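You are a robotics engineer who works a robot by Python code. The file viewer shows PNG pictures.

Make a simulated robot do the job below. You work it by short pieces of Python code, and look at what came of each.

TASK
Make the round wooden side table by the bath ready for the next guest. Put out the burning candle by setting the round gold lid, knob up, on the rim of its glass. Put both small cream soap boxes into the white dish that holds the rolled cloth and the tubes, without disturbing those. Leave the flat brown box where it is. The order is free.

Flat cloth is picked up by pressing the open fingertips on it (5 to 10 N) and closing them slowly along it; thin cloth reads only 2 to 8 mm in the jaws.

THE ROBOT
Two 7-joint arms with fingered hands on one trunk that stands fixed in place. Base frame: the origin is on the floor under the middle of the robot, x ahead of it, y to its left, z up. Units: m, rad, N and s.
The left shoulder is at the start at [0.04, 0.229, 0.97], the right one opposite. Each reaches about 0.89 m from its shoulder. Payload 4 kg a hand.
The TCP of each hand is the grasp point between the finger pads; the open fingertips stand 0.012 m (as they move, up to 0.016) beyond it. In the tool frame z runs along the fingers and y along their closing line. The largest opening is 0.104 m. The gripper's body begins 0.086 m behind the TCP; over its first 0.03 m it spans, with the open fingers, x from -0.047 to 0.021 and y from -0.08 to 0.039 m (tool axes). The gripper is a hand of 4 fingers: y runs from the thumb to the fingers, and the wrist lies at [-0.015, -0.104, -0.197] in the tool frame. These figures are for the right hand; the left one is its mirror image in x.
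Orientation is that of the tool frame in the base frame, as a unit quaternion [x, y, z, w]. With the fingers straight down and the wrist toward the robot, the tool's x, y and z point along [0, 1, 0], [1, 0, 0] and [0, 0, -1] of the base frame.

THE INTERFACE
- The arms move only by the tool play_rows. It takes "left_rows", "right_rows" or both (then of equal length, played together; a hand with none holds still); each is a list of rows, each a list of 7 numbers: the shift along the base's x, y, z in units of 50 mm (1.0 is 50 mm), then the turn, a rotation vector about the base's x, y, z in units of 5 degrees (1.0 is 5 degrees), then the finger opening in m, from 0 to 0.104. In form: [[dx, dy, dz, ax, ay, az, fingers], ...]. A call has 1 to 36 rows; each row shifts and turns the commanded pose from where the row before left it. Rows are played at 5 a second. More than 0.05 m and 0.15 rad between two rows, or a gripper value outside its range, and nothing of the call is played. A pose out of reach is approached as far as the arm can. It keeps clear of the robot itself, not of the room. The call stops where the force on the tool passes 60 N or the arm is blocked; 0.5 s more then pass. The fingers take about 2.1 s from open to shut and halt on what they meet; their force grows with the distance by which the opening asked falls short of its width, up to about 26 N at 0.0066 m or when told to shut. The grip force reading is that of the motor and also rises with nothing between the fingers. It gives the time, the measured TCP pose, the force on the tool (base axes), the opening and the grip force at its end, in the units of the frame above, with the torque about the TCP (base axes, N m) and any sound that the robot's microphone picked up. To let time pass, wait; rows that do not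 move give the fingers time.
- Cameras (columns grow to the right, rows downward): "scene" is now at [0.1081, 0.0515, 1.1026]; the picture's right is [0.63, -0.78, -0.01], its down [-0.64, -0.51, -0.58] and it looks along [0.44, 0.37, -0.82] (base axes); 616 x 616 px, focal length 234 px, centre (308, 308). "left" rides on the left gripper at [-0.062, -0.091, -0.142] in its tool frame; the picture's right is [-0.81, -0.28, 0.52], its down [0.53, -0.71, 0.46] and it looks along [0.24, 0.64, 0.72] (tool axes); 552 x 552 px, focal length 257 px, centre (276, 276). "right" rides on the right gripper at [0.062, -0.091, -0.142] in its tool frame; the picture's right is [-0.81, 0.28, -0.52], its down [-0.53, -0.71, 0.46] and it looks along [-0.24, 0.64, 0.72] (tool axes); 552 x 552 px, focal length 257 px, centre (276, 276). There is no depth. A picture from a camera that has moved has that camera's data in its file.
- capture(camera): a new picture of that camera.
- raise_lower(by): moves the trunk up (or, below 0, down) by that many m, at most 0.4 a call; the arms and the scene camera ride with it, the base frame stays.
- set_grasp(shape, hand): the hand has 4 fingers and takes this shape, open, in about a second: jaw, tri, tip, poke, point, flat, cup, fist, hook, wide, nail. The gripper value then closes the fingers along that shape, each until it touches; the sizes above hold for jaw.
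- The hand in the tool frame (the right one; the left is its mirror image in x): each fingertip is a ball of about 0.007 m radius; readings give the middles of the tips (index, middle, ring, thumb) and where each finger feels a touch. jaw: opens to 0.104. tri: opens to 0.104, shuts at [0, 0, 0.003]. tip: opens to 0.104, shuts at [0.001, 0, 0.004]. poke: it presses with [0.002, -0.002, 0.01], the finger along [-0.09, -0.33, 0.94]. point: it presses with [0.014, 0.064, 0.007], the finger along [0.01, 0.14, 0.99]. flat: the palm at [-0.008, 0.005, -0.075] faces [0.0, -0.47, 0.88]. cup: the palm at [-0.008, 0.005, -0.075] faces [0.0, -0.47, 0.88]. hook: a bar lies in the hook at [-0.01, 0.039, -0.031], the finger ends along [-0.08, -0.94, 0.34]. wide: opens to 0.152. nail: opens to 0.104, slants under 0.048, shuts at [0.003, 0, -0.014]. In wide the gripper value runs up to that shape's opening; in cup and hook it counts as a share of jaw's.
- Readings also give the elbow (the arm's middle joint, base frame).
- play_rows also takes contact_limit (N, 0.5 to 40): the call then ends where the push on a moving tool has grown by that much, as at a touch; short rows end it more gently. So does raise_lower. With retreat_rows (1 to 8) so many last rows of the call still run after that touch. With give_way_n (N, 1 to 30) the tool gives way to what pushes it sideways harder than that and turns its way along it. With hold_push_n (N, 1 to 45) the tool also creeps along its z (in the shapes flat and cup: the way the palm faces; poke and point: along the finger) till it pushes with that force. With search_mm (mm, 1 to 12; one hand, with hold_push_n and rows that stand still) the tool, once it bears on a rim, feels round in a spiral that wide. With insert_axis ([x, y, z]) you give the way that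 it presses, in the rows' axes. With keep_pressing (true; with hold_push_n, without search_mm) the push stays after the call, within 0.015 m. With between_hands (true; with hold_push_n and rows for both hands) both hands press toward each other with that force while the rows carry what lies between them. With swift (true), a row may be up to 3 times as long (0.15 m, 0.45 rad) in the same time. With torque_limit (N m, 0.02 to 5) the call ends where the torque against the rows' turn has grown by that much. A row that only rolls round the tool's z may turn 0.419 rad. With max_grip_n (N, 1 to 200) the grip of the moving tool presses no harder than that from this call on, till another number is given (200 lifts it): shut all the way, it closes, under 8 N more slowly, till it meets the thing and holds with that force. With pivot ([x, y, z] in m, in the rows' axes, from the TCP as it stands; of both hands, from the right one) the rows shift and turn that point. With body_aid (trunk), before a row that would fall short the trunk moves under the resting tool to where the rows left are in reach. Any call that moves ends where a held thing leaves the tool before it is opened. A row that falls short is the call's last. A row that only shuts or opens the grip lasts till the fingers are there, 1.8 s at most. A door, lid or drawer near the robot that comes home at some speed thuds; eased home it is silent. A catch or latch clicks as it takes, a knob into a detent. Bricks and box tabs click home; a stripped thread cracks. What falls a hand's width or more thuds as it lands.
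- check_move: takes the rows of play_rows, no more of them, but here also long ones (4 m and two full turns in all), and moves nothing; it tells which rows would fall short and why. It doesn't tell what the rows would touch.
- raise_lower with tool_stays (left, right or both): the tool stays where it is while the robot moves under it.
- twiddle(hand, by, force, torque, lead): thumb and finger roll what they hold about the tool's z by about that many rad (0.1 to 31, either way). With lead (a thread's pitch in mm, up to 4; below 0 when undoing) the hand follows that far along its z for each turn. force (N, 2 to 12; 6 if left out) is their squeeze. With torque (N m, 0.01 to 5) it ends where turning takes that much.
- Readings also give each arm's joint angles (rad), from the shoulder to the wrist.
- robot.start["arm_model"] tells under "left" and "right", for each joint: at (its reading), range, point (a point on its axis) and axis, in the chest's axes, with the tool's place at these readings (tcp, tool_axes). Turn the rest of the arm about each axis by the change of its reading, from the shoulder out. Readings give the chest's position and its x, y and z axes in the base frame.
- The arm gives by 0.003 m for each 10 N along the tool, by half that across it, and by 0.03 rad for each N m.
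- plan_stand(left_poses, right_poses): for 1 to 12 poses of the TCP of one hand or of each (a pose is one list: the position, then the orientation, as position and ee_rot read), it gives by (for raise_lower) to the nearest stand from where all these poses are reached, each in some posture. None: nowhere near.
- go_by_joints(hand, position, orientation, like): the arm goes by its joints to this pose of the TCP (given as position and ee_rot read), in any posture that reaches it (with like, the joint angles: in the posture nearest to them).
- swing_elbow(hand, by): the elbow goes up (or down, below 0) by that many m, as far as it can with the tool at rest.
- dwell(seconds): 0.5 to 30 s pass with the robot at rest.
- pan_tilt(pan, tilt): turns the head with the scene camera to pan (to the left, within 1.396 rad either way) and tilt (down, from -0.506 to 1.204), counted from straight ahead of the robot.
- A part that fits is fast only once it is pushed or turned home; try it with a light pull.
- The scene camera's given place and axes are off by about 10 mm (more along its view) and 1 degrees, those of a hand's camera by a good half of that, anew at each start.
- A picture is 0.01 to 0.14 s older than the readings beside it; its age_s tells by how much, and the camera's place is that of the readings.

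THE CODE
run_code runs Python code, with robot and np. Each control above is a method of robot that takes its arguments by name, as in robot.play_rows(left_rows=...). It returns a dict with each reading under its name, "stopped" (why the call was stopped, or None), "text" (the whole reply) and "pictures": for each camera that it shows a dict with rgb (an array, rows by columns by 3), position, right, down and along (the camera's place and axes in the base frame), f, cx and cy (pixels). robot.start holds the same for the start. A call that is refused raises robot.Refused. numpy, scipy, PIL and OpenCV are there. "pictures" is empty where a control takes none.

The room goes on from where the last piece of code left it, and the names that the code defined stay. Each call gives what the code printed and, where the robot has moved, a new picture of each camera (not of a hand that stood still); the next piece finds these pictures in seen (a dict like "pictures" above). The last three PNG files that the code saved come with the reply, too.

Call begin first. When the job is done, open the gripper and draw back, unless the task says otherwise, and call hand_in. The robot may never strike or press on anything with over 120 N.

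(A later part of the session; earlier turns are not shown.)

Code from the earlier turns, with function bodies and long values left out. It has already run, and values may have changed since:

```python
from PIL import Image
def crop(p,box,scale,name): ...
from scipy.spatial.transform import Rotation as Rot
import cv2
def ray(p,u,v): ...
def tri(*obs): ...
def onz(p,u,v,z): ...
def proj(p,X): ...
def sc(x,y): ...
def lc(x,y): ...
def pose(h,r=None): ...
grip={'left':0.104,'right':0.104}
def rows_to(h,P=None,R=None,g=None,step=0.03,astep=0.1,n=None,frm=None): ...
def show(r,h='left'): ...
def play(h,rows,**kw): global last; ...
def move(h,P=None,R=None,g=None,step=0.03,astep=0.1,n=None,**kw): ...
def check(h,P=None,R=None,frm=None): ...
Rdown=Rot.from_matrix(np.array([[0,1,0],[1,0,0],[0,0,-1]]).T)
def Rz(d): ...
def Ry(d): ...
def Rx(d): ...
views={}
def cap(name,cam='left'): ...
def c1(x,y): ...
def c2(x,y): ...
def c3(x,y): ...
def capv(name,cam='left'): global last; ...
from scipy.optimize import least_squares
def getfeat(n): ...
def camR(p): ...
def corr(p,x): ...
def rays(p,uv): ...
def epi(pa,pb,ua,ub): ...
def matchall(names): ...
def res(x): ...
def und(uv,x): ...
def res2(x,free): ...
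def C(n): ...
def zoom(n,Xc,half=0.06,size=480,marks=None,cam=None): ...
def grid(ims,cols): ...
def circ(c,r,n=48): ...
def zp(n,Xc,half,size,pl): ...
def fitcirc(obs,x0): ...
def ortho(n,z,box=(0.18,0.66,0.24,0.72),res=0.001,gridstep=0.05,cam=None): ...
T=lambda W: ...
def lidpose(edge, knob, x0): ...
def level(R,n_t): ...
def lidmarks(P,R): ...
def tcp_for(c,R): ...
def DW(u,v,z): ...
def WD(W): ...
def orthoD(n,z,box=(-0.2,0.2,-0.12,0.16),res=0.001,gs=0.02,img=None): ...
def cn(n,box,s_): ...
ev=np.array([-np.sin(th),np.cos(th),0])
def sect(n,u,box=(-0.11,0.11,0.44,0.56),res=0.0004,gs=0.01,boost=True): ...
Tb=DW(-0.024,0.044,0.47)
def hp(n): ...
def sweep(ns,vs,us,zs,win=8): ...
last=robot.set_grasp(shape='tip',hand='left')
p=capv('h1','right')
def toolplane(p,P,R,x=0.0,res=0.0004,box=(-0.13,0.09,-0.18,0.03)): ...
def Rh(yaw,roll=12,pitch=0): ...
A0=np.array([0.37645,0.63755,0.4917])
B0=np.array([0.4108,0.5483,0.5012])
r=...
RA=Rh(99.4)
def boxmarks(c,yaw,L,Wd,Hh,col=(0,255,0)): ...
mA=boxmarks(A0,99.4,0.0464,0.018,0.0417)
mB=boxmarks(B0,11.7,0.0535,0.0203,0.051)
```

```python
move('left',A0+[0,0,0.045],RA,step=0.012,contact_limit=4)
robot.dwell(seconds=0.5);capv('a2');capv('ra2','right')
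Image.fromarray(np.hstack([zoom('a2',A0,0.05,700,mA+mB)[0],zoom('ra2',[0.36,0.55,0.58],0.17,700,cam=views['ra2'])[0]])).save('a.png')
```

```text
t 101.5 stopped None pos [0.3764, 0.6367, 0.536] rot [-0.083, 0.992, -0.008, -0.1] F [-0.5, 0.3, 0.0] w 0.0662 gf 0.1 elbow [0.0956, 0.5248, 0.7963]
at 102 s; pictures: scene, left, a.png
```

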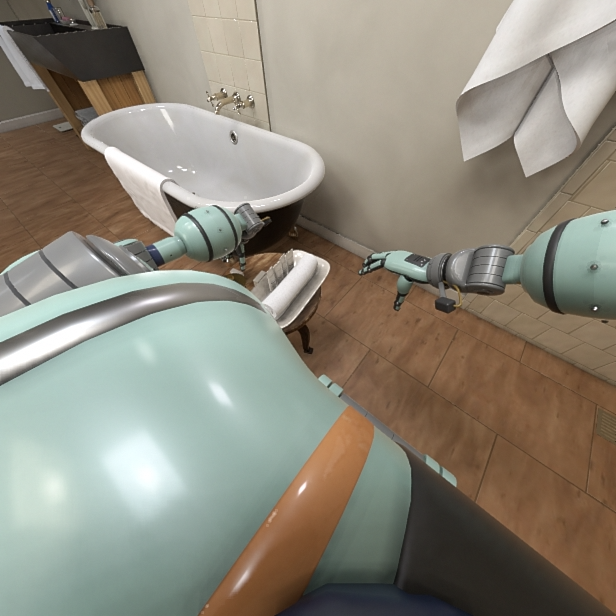

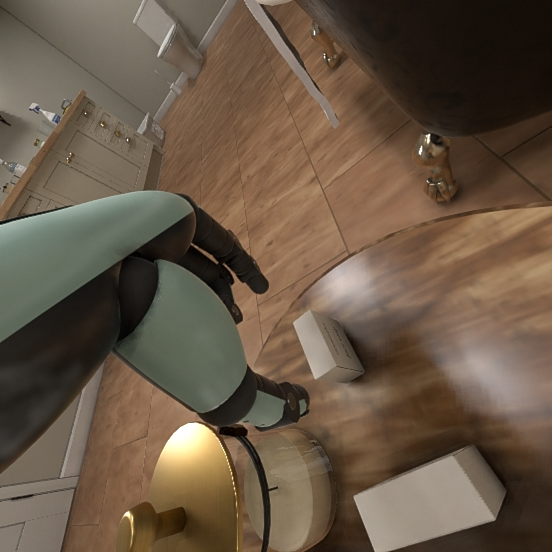

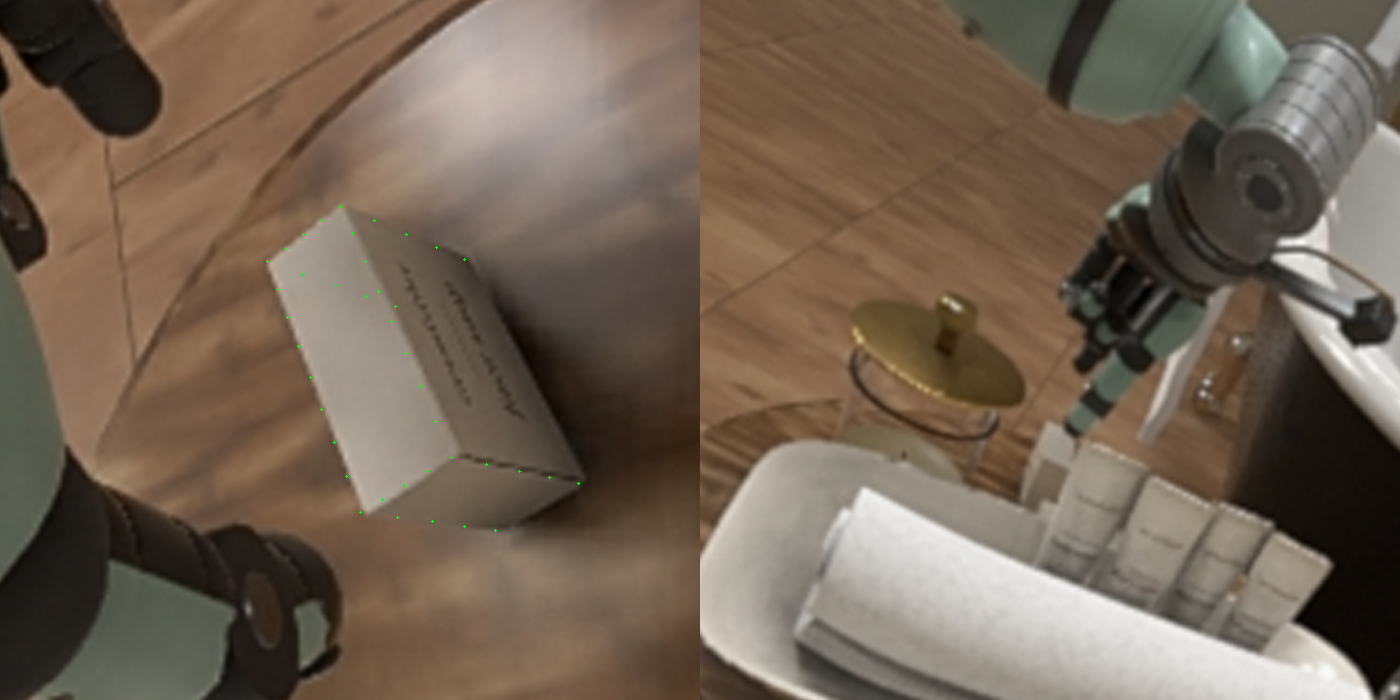

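```python
move('left',A0+[0.001,0.0003,0.015],RA,step=0.008,contact_limit=3)
move('left',A0+[0.001,0.0003,-0.0085],RA,step=0.005,contact_limit=2.5)
capv('a3');P,R=pose('left');tips=P+R.apply(np.array(last['left_fingertips']));print(tips, Rz(-99.4).apply(tips-A0))
Image.fromarray(zoom('a3',A0,0.05,700,mA+[(tips,(255,0,0))])[0]).save('a.png')
```

```text
t 103.8 stopped None pos [0.3776, 0.6385, 0.5052] rot [-0.082, 0.991, -0.011, -0.105] F [-0.5, -0.2, -0.2] w 0.0662 gf 0.2 elbow [0.1035, 0.5129, 0.7803]
t 105.7 stopped None pos [0.378, 0.6373, 0.4839] rot [-0.083, 0.991, -0.007, -0.107] F [0.2, 0.2, 0.2] w 0.0662 gf 0.1 elbow [0.1098, 0.503, 0.774]
[[0.3709 0.6765 0.4802]
 [0.3797 0.6331 0.5315]
 [0.3658 0.6282 0.5427]
 [0.384  0.5965 0.4804]] [[ 0.0393 -0.0008 -0.0115]
 [-0.0049 -0.0025  0.0398]
 [-0.0075  0.0121  0.051 ]
 [-0.0417 -0.0008 -0.0113]]
at 106 s; pictures: scene, left, a.png
```

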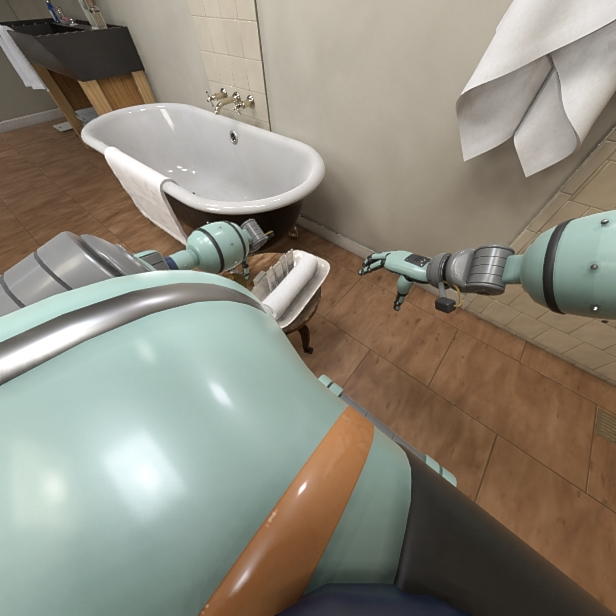

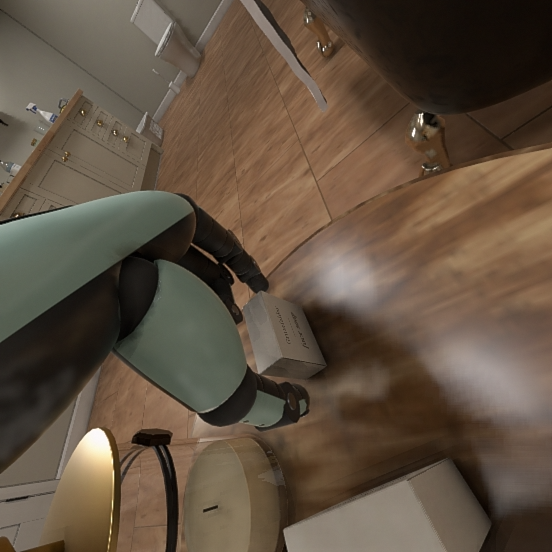

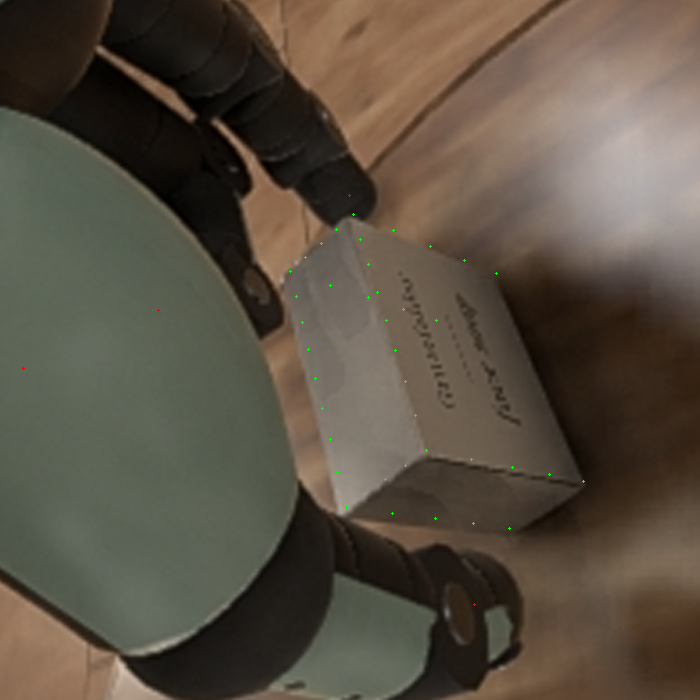

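```python
play('left',[[-0.001/0.05,0,0,0,0,0,0.056]])
r=play('left',[[0,0,0,0,0,0,0.035]]*3,max_grip_n=4); print(r.get('left_touch'),r['left_fingertips'])
capv('a4');Pg,Rg=pose('left')
r=play('left',[[0,0,0.004/0.05,0,0,0,0.035]]*4)
last=robot.dwell(seconds=1.0); print(last['left_mean force'],last.get('left_touch'),last['left_fingertips'],last['left_grip_width'])
capv('a5');P,R=pose('left'); T=lambda W:P+(R*Rg.inv()).apply(W-Pg)
Image.fromarray(np.hstack([zoom('a4',A0,0.05,700,mA)[0],zoom('a5',T(A0),0.05,700,[(T(m),c) for m,c in mA])[0]])).save('a.png')
```

```text
t 106.7 stopped None pos [0.3772, 0.6365, 0.4834] rot [-0.082, 0.991, -0.008, -0.108] F [-0.3, 1.1, -0.7] w 0.056 gf 0.0 elbow [0.1098, 0.503, 0.774]
t 108.1 stopped None pos [0.3771, 0.6365, 0.4833] rot [-0.082, 0.991, -0.008, -0.108] F [0.4, -0.1, 0.4] w 0.0445 gf 4.4 elbow [0.1098, 0.503, 0.774]
[[0.0, 0.0227, 0.0043], None, None, [0.0003, -0.0235, 0.0031]] [[-0.0002, 0.0283, 0.0038], [0.0092, -0.0038, -0.053], [0.0251, -0.0067, -0.0614], [-0.0001, -0.0293, 0.0028]]
t 109.4 stopped None pos [0.3778, 0.6374, 0.4997] rot [-0.082, 0.991, -0.008, -0.107] F [-0.3, -0.1, 0.3] w 0.0445 gf 4.0 elbow [0.1079, 0.5112, 0.7827]
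[-0.1, 0.06, -0.09] [[-0.0006, 0.0228, 0.0032], None, None, [-0.0004, -0.0239, 0.0034]] [[-0.0002, 0.0283, 0.0038], [0.0089, -0.004, -0.053], [0.0253, -0.0055, -0.0607], [-0.0001, -0.0293, 0.0028]] 0.0445
at 110 s; pictures: scene, left, a.png
```

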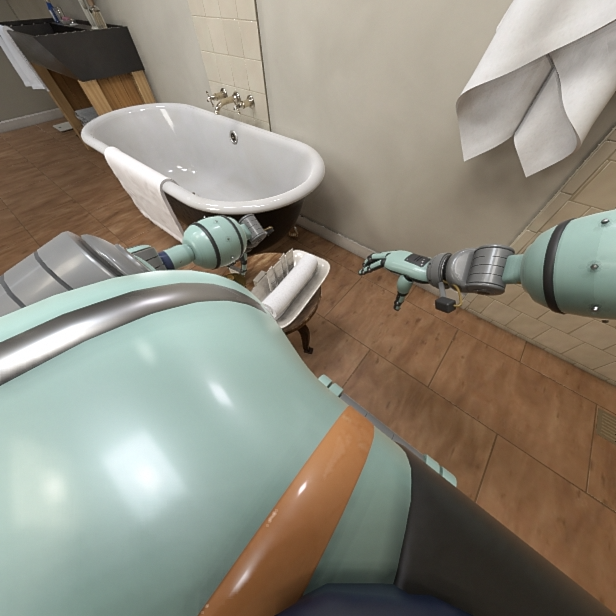

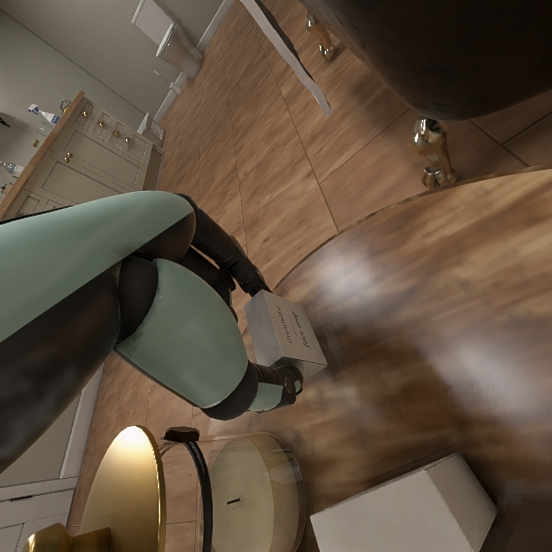

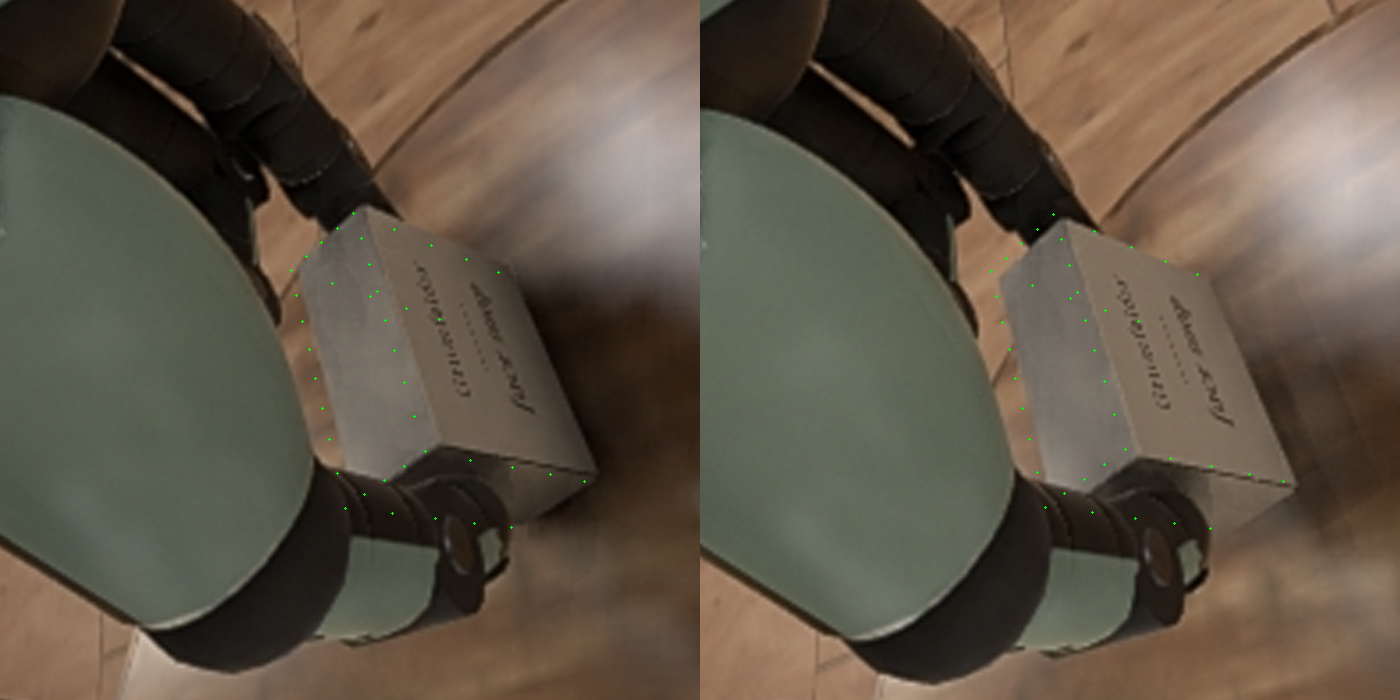

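```python
move('left',[0.378,0.6375,0.67],RA,step=0.012)
move('left',[0.40,0.56,0.68],Rh(50),step=0.012,astep=0.07)
RP=Rh(9.4)
move('left',DW(0.05,-0.058,0.68),RP,step=0.015,astep=0.07)
last=robot.dwell(seconds=0.8); print(last.get('left_touch'),last['left_fingertips'],last['left_grip_width'])
capv('a6')
# fixed camera-in-tool transform
ps=[];Rs=[]
for n,p in views.items():
    if 'tcp' in p and n[0] in 'vwxyza':
        P,R=p['tcp'];q=C(n);ps.append(R.inv().apply(q['position']-P));Rs.append(R.inv()*Rot.from_matrix(camR(q)))
ps=np.array(ps);cam_t=np.median(ps,0);camR_t=Rot.concatenate(Rs).mean();print(cam_t,ps.std(0))
def toolcam(n):
    q=dict(views[n]);q['position']=cam_t;q['right'],q['down'],q['along']=camR_t.as_matrix().T;return q
Image.fromarray(np.hstack([zoom(n,[0,0,0.01],0.04,700,cam=toolcam(n))[0] for n in ['a4','a6']])).save('a.png')
```

```text
t 113.8 stopped None pos [0.3788, 0.6363, 0.6715] rot [-0.08, 0.991, -0.008, -0.104] F [-0.6, -0.1, -0.6] w 0.0445 gf 3.8 elbow [0.0941, 0.5559, 0.8582]
t 116.8 stopped None pos [0.3962, 0.5603, 0.6795] rot [0.338, 0.935, 0.035, -0.098] F [-0.2, 0.1, -0.4] w 0.0444 gf 4.4 elbow [0.0416, 0.5649, 0.8983]
t 120.6 stopped None pos [0.5031, 0.3914, 0.6798] rot [0.646, 0.757, 0.065, -0.078] F [-0.6, 0.1, 0.0] w 0.0444 gf 3.3 elbow [0.1344, 0.522, 0.8152]
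[[-0.0006, 0.0229, 0.0039], None, None, [-0.0008, -0.0235, 0.0028]] [[-0.0002, 0.0283, 0.0038], [0.0089, -0.004, -0.053], [0.0253, -0.0055, -0.0607], [-0.0001, -0.0293, 0.0028]] 0.0444
[-0.0592 -0.0794 -0.1274] [0.001  0.0009 0.0006]
at 121 s; pictures: scene, left, a.png
```

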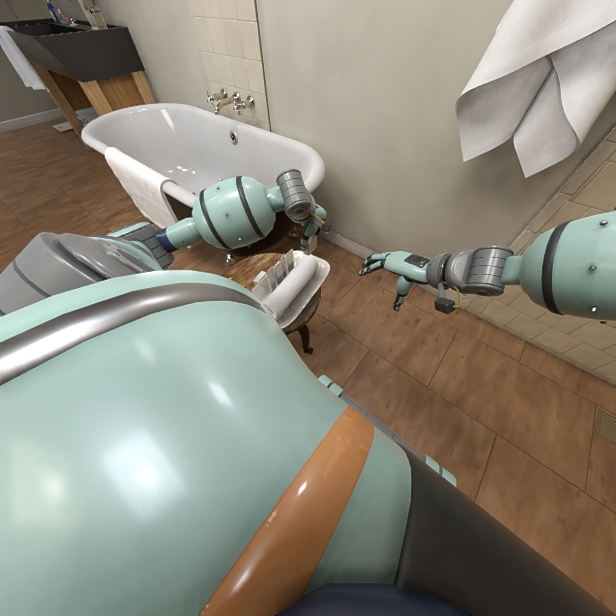

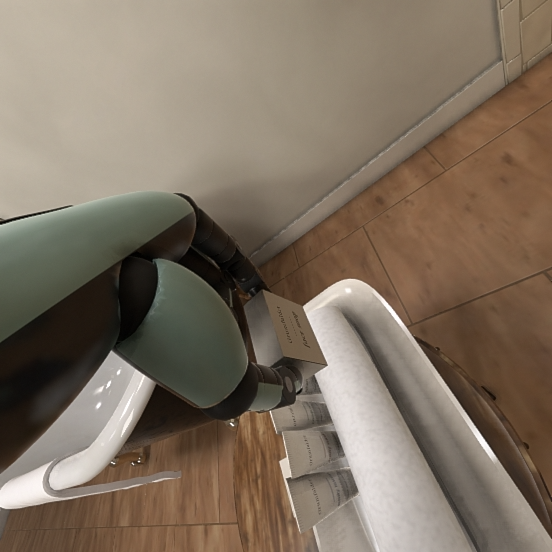

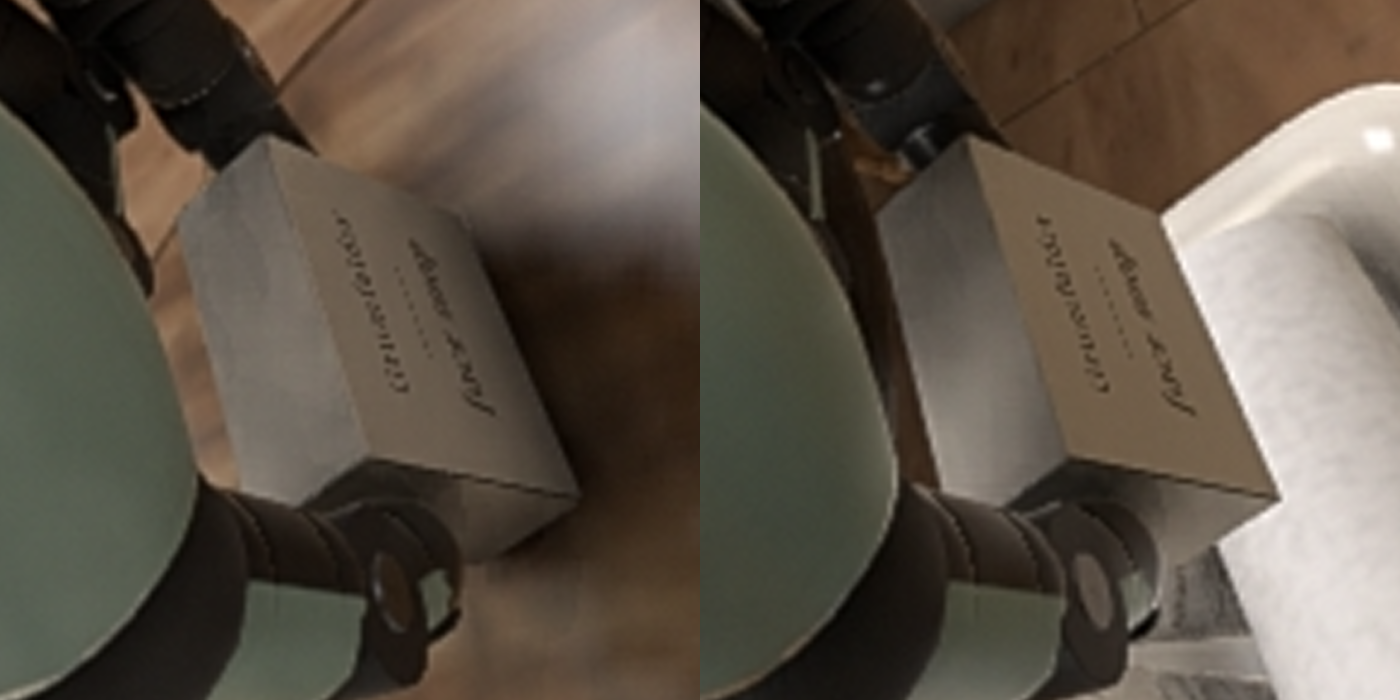

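```python
def boxfit(n,Xc,half,size,corn,dims,c0,R0,cam=None):
    cam=cam or toolcam(n);_,(o,sc_)=zoom(n,Xc,half,size,cam=cam)
    S=np.array([k for k,_ in corn])*np.array(dims)/2;uv=o+(np.array([q for _,q in corn],float)%size)/sc_
    f=lambda x:(proj(cam,x[:3]+(Rot.from_rotvec(x[3:])*R0).apply(S))-uv).ravel()
    o_=least_squares(f,list(c0)+[0,0,0],x_scale=[.01]*3+[.1]*3);return o_.x[:3],Rot.from_rotvec(o_.x[3:])*R0,np.std(o_.fun)
dA=(0.0464,0.018,0.0417)
R0=RP.inv()*Rz(9.4)
cA,RAt,e=boxfit('a6',[0,0,0.01],0.04,700,[((1,-1,1),(971,137)),((-1,-1,1),(1069,457)),((1,-1,-1),(1162,215)),((-1,-1,-1),(1280,497)),((1,1,1),(877,214))],dA,[0,0,0.012],R0)
print(cA,(Rz(-9.4)*RP*RAt).as_euler('xyz',degrees=True),e,(Rz(-9.4)*RP).apply(cA))
print('from pick',(Rz(-99.4)).apply(A0-[0,0,0.0208]-Pg))
def boxm(c,Rb,d,col=(0,255,0)):
    t=np.linspace(-1,1,9);out=[]
    for ax in range(3):
        for s1 in(-1,1):
            for s2 in(-1,1):
                q=np.zeros((9,3));q[:,ax]=t;q[:,(ax+1)%3]=s1;q[:,(ax+2)%3]=s2;out.append(q)
    return [(c+Rb.apply(np.vstack(out)*np.array(d)/2),col)]
move('left',DW(0.05,-0.058,0.58),RP,step=0.012,contact_limit=3)
robot.dwell(seconds=0.5);capv('a7');capv('ra7','right')
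P,R=pose('left');print(WD(P),WD(P+R.apply(cA)))
us=np.linspace(-0.08,0.12,41)
lines=[(DW(us,np.full(41,-0.0445),np.full(41,0.507)),(255,0,0)),(DW(us,np.full(41,-0.0965),np.full(41,0.507)),(255,0,0)),(DW(us,np.full(41,-0.066),np.full(41,0.473)),(0,128,255))]
Image.fromarray(np.hstack([zoom('a7',DW(0.05,-0.058,0.52),0.08,700,lines+boxm(P+R.apply(cA),R*RAt,dA))[0],zoom('ra7',DW(0.03,-0.058,0.56),0.12,700,cam=views['ra7'])[0]])).save('a.png')
```

```text
[-0.0023 -0.0006  0.0126] [-0.2005 -0.2398 -0.0832] 0.40692312323224644 [-0.0006  0.0003 -0.0128]
from pick [ 0.0011  0.0005 -0.0124]
t 126.4 stopped None pos [0.5015, 0.3907, 0.5805] rot [0.643, 0.759, 0.067, -0.078] F [0.4, 0.1, 0.7] w 0.0444 gf 4.0 elbow [0.1151, 0.5072, 0.7801]
[ 0.0506 -0.0577  0.5805] [ 0.05   -0.0574  0.5677]
at 127 s; pictures: scene, left, a.png
```

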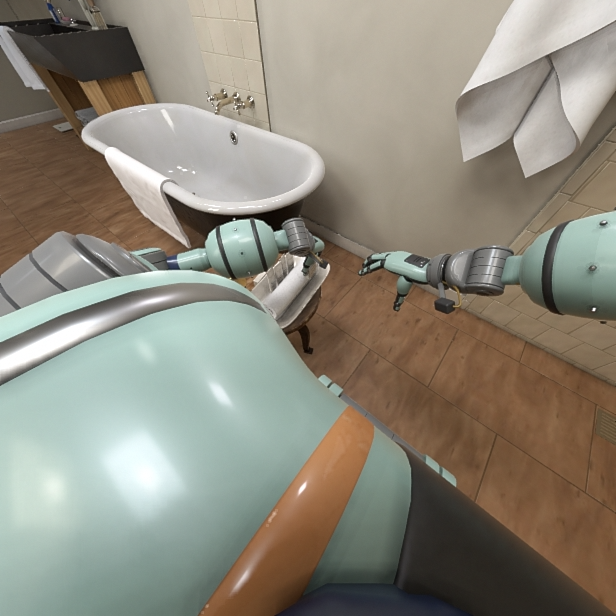

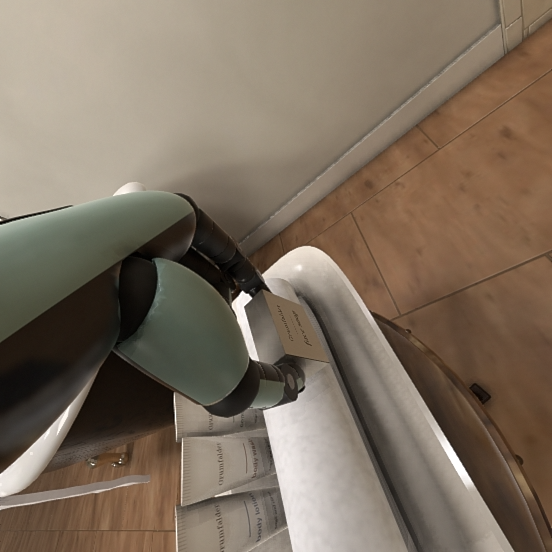

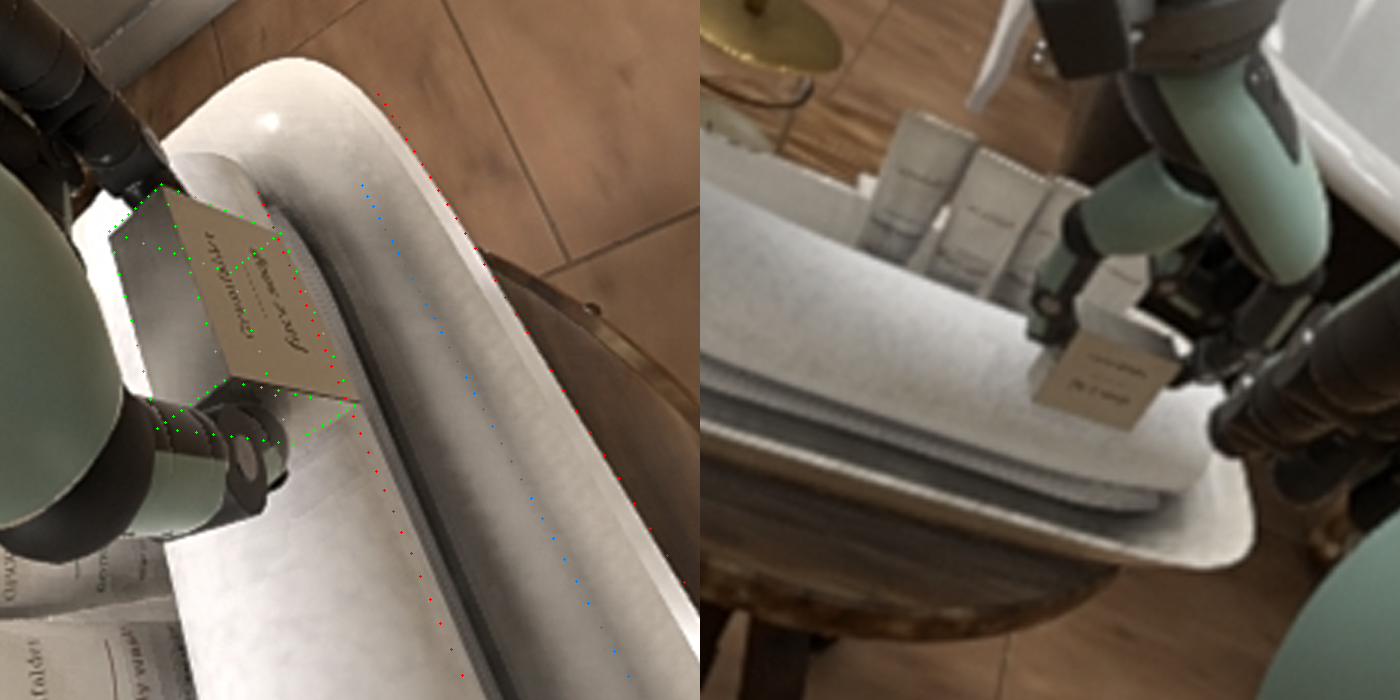

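```python
move('left',DW(0.05,-0.0575,0.545),RP,step=0.006,contact_limit=2.5)
move('left',DW(0.05,-0.057,0.516),RP,step=0.004,contact_limit=2)
last=robot.dwell(seconds=0.6);print(last['left_mean force'],last['left_touch']);capv('a8');capv('ra8','right')
P,R=pose('left');print(WD(P),WD(P+R.apply(cA)))
Image.fromarray(np.hstack([zoom('a8',DW(0.05,-0.058,0.50),0.06,700,lines+boxm(P+R.apply(cA),R*RAt,dA))[0],zoom('ra8',DW(0.03,-0.058,0.53),0.1,700,cam=views['ra8'])[0]])).save('a.png')
```

```text
t 128.7 stopped None pos [0.5, 0.3893, 0.5453] rot [0.643, 0.759, 0.068, -0.077] F [1.0, -0.8, 0.0] w 0.0428 gf 3.6 elbow [0.1147, 0.5026, 0.768]
t 130.8 stopped None pos [0.5014, 0.3926, 0.5156] rot [0.643, 0.758, 0.07, -0.082] F [-0.1, -0.5, 0.0] w 0.0428 gf 3.4 elbow [0.1108, 0.4882, 0.7573]
[-0.08, -0.21, -0.63] [[0.0, 0.0228, 0.0038], None, None, [0.0001, -0.0233, 0.0027]]
[ 0.0496 -0.0559  0.5159] [ 0.049  -0.0555  0.5031]
at 131 s; pictures: scene, left, a.png
```

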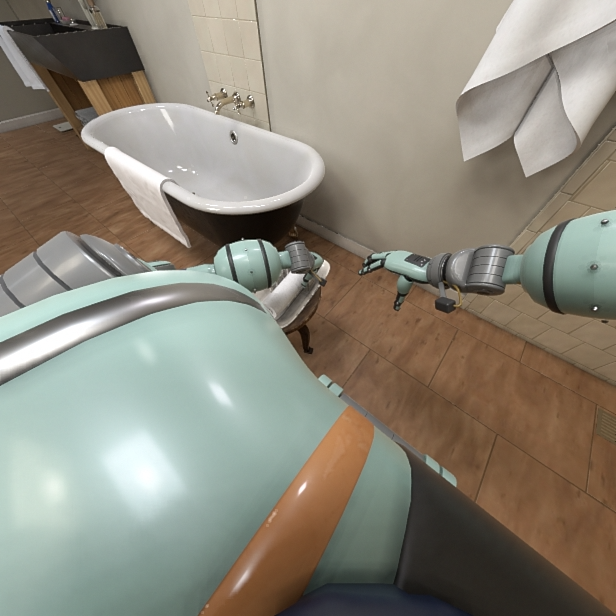

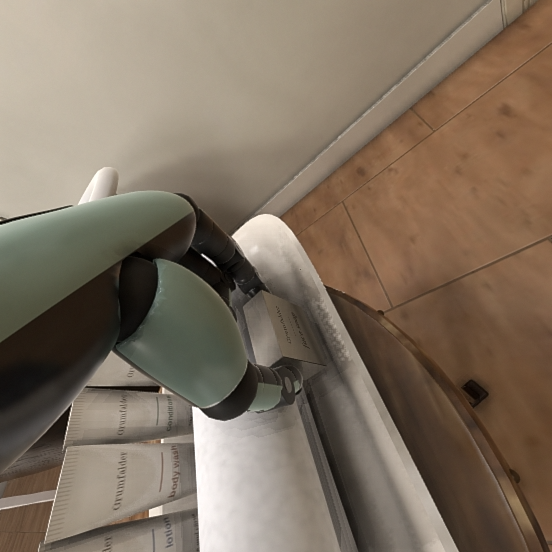

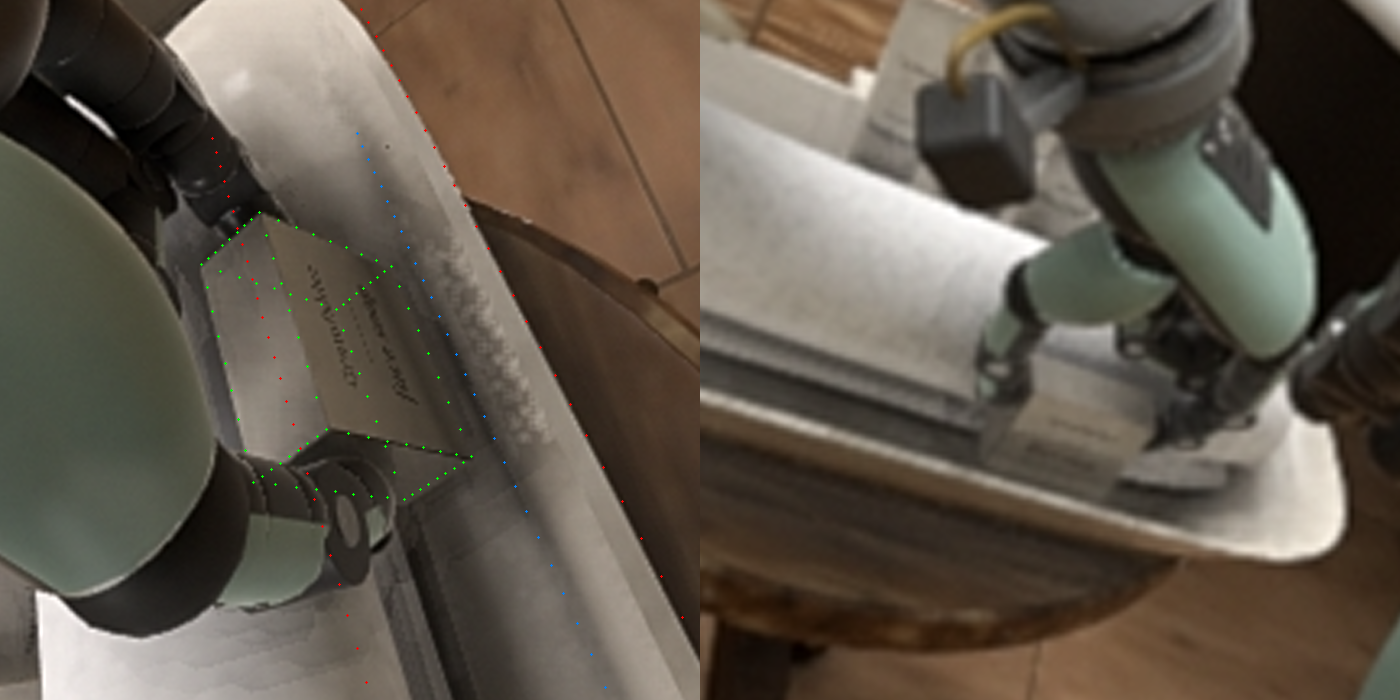

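```python
g=grip['left']
r=play('left',[list((-0.0001*ev+[0,0,-0.001])/0.05)+[0,0,0,g]]*13,contact_limit=1.5)
last=robot.dwell(seconds=1.0);print(last['left_mean force'],last['left_touch'],last['left_fingertips']);capv('a9');capv('ra9','right')
P,R=pose('left');print(WD(P),WD(P+R.apply(cA)),'bottom',(P+R.apply(cA))[2]-dA[2]/2)
Image.fromarray(np.hstack([zoom('a9',[0,0,0.01],0.05,700,boxm(cA,RAt,dA),cam=toolcam('a9'))[0],zoom('ra9',DW(0.03,-0.058,0.53),0.1,700,cam=views['ra9'])[0]])).save('a.png')
```

```text
t 134.3 stopped None pos [0.5002, 0.392, 0.5023] rot [0.643, 0.758, 0.067, -0.081] F [0.8, -0.2, 0.3] w 0.0426 gf 4.1 elbow [0.1121, 0.4842, 0.7507]
[0.07, -0.03, -0.14] [[-0.0001, 0.0229, 0.0045], None, None, [-0.0001, -0.0242, 0.0027]] [[-0.0002, 0.0275, 0.0046], [0.0088, -0.0032, -0.0545], [0.0254, -0.0046, -0.0619], [0.0, -0.0305, 0.0034]]
[ 0.0496 -0.0563  0.5025] [ 0.049  -0.056   0.4897] bottom 0.4688853720374321
at 135 s; pictures: scene, left, a.png
```

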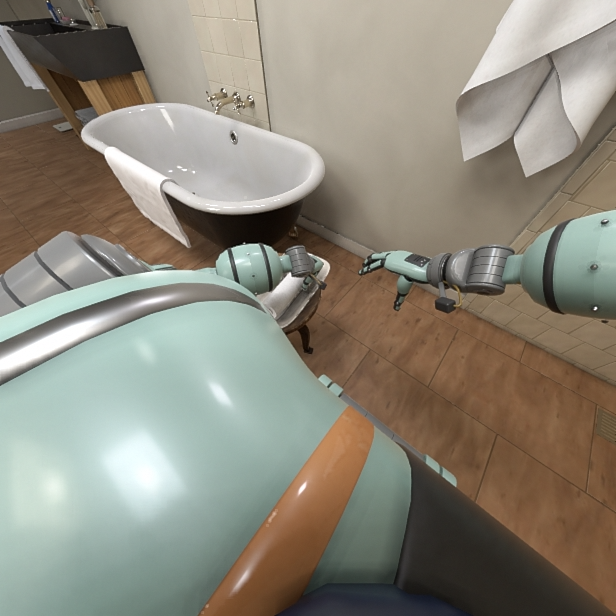

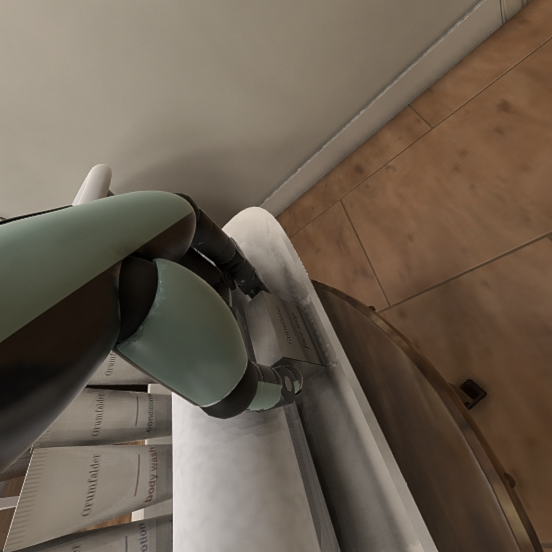

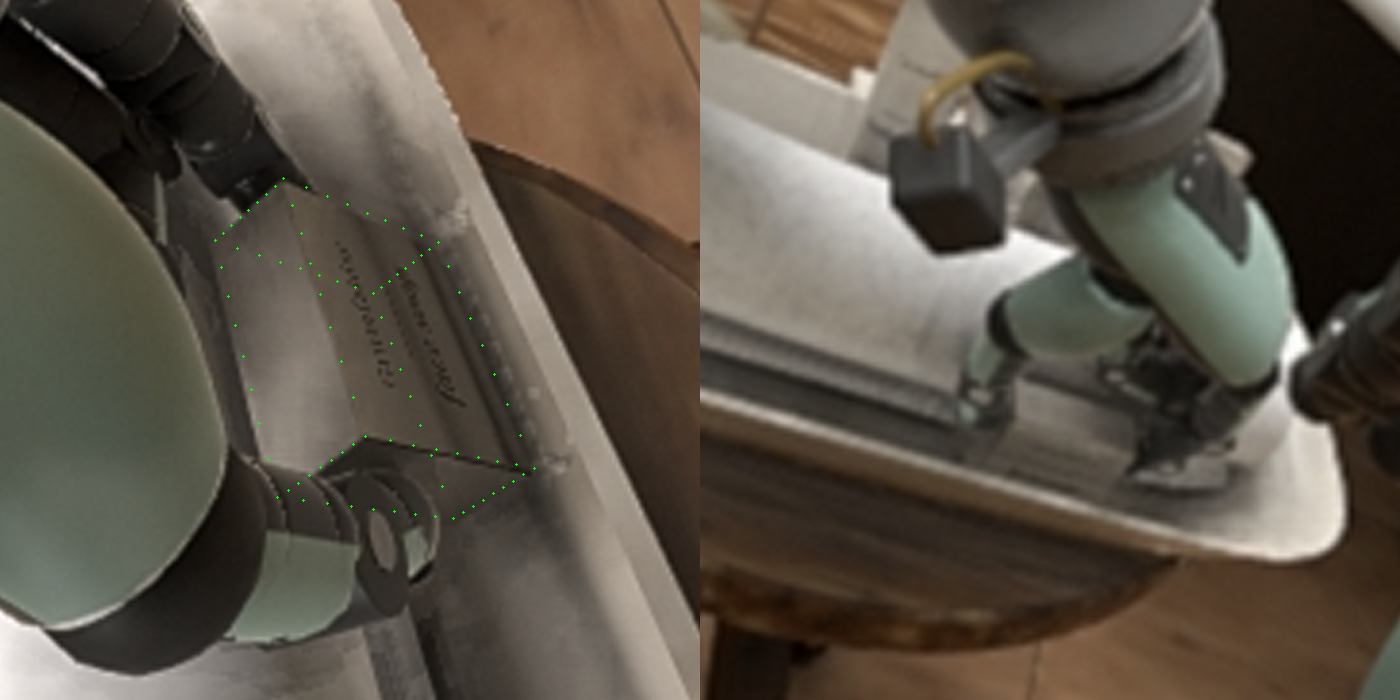

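```python
r=play('left',[[0,0,-0.0007/0.05,0,0,0,g]]*4,contact_limit=1.5)
last=robot.dwell(seconds=1.0);print(last['left_mean force'],last['left_touch'],last['left_fingertips']);capv('a10');capv('ra10','right')
P,R=pose('left');print(WD(P),WD(P+R.apply(cA)),'bottom',(P+R.apply(cA))[2]-dA[2]/2)
def bright(im): return np.clip((im.astype(float)-30)*1.8,0,255).astype(np.uint8)
Image.fromarray(np.hstack([bright(zoom(n,[0,0,0.01],0.05,700,boxm(cA,RAt,dA),cam=toolcam(n))[0]) for n in ['a9','a10']])).save('a.png')
```

```text
t 137.6 stopped stopped in row 4 (left hand): the force on the tool changed by as much as was asked; the commanded pose now lies on the row's line, as far along as the tool got pos [0.5, 0.3912, 0.4989] rot [0.643, 0.758, 0.067, -0.081] F [-0.6, -0.2, 0.8] w 0.0411 gf 4.1 elbow [0.111, 0.4852, 0.7482]
[0.24, 0.1, -0.12] [[0.0001, 0.0236, 0.0045], None, None, [0.0016, -0.0245, 0.0027]] [[0.0013, 0.028, 0.0034], [0.0088, -0.0032, -0.0545], [0.0254, -0.0046, -0.0619], [0.0001, -0.0294, 0.0027]]
[ 0.0494 -0.0568  0.4989] [ 0.0487 -0.0564  0.4861] bottom 0.46528537203743214
at 139 s; pictures: scene, a.png
```

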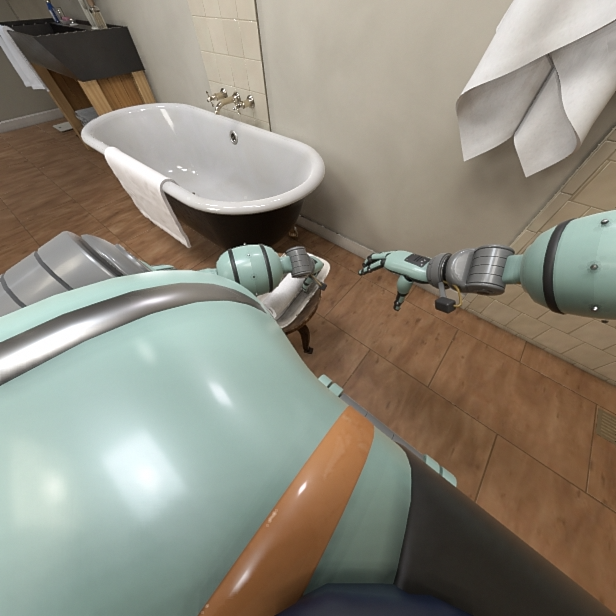

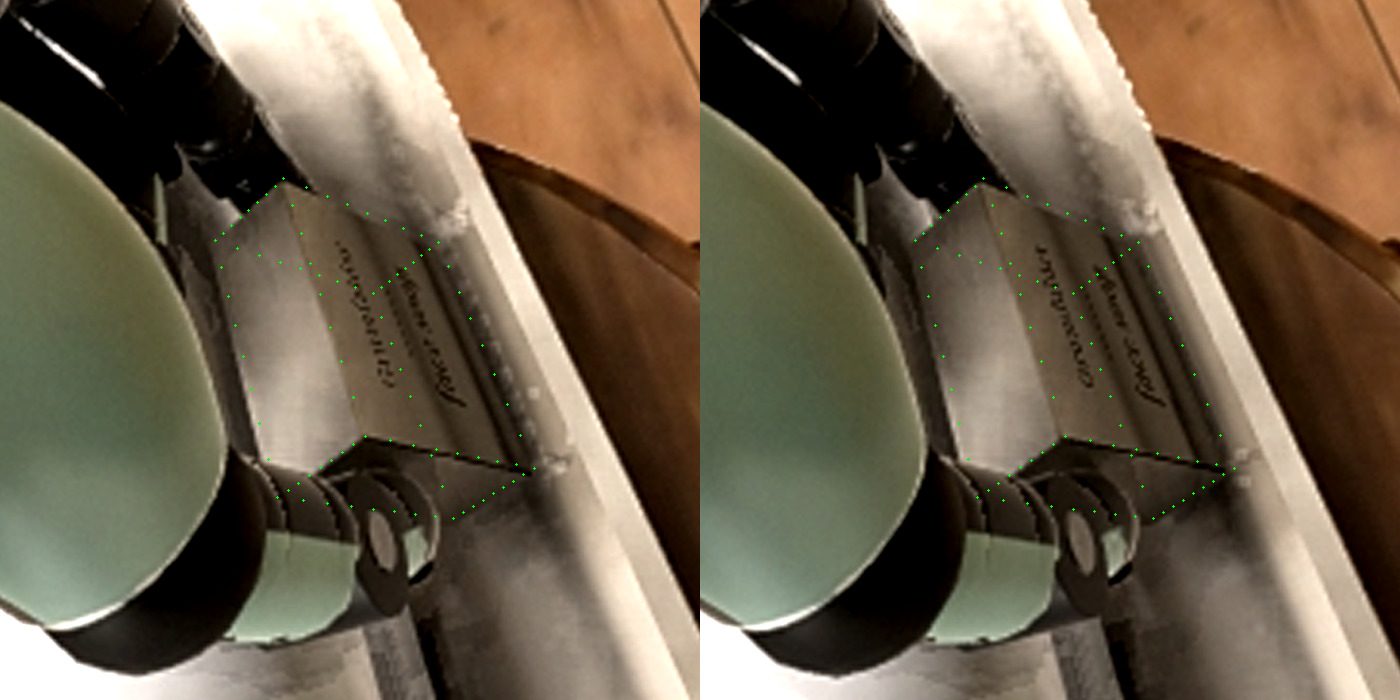

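```python
ob=zp('w7',Tb,.03,400,[(565,265),(600,285),(640,280),(680,255),(698,215)])+zp('x1',Tb,.03,400,[(955,265),(1000,288),(1050,275),(1085,230)])+zp('x2',Tb,.03,400,[(170,655),(205,675),(250,665),(288,620)])+zp('y2',Tb,.03,400,[(580,670),(620,683),(665,665),(690,620)])+zp('z1',Tb,.03,400,[(1040,670),(1078,635)])+zp('v3',Tb,.03,400,[(120,1000),(135,1050),(175,1085)])+zp('v4',Tb,.03,400,[(555,1055),(610,1077),(670,1065),(705,1025)])
x,e=fitcirc(ob,list(Tb)+[0.011]);print(x,WD(x[:3]),e)
Image.fromarray(grid([zoom(n,DW(0.0,0.045,0.47),0.06,600,[(circ(x[:3],x[3],24),(255,0,0))])[0] for n in ['w5','w2','w4','v3']],2)).save('a.png')
```

```text
[0.4085 0.4779 0.4639 0.0112] [-0.0269  0.0436  0.4639] 0.0006718523513583215
at 139 s; pictures: a.png
```

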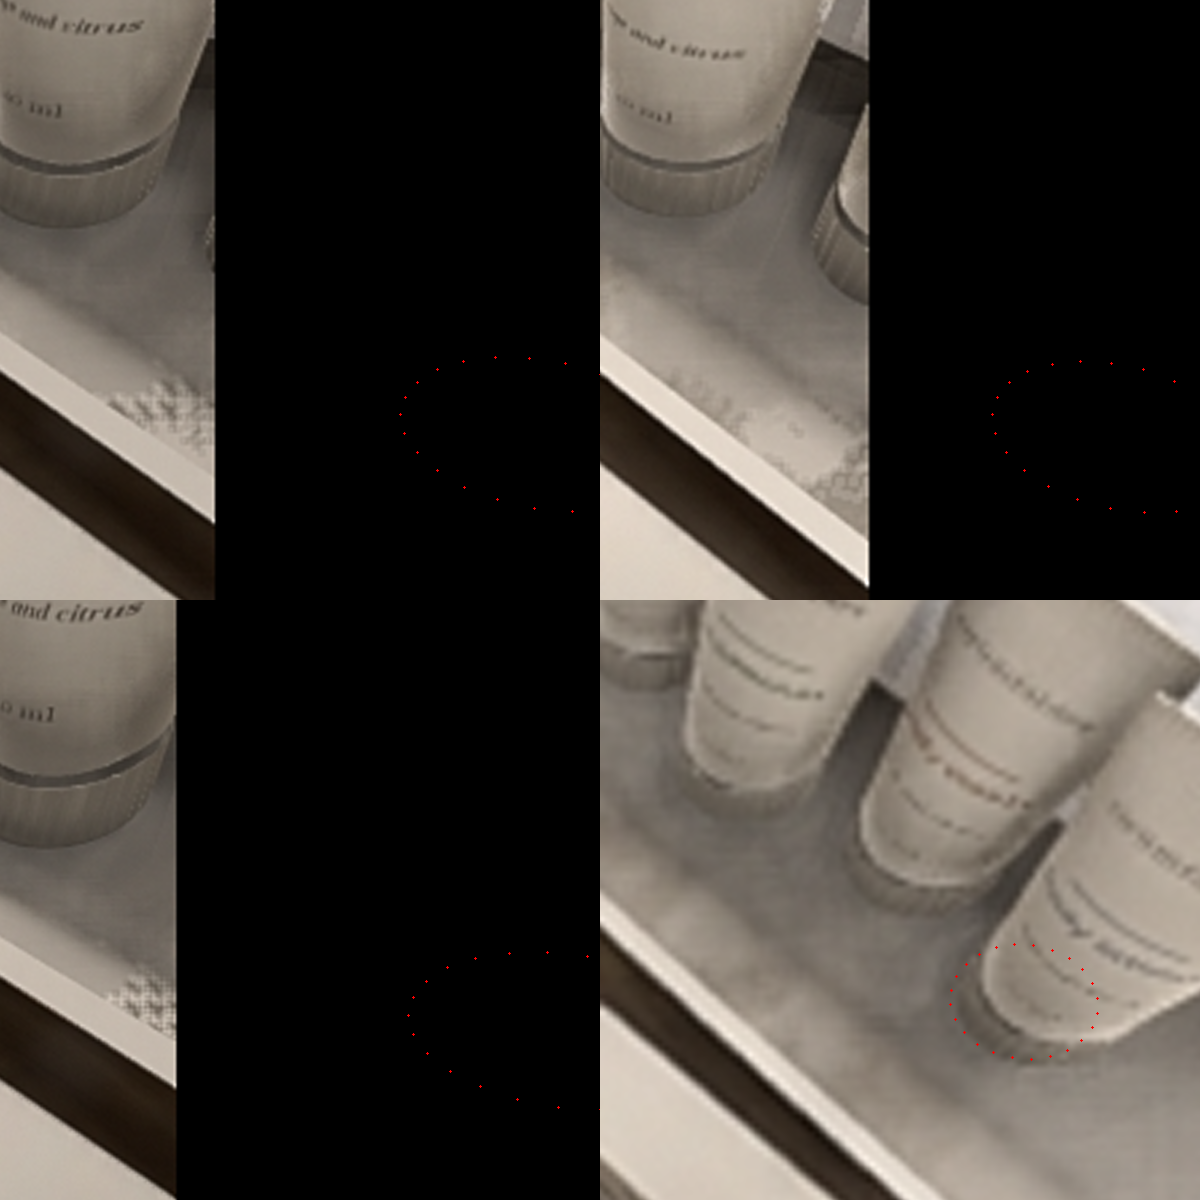

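```python
for i in range(3):
    r=play('left',[list((0.0004*ev+[0,0,-0.0009])/0.05)+[0,0,0,g]])
    last=robot.dwell(seconds=1.0);P,R=pose('left');print(last['left_mean force'],last['left_touch'],WD(P),'bottom',(P+R.apply(cA))[2]-dA[2]/2)
    if last['left_mean force'][2]>0.5: break
capv('a11')
Image.fromarray(np.hstack([bright(zoom(n,[0,0,0.01],0.05,700,boxm(cA,RAt,dA),cam=toolcam(n))[0]) for n in ['a10','a11']])).save('a.png')
```

```text
t 139.1 stopped None pos [0.5, 0.3915, 0.4985] rot [0.644, 0.758, 0.069, -0.082] F [0.2, 0.3, 1.1] w 0.0411 gf 4.4 elbow [0.111, 0.4852, 0.7482]
[0.32, -0.07, 0.85] [[0.0, 0.023, 0.0042], None, None, [0.0013, -0.0235, 0.0031]] [ 0.0491 -0.0567  0.4984] bottom 0.4647849145132073
at 140 s; pictures: scene, a.png
```

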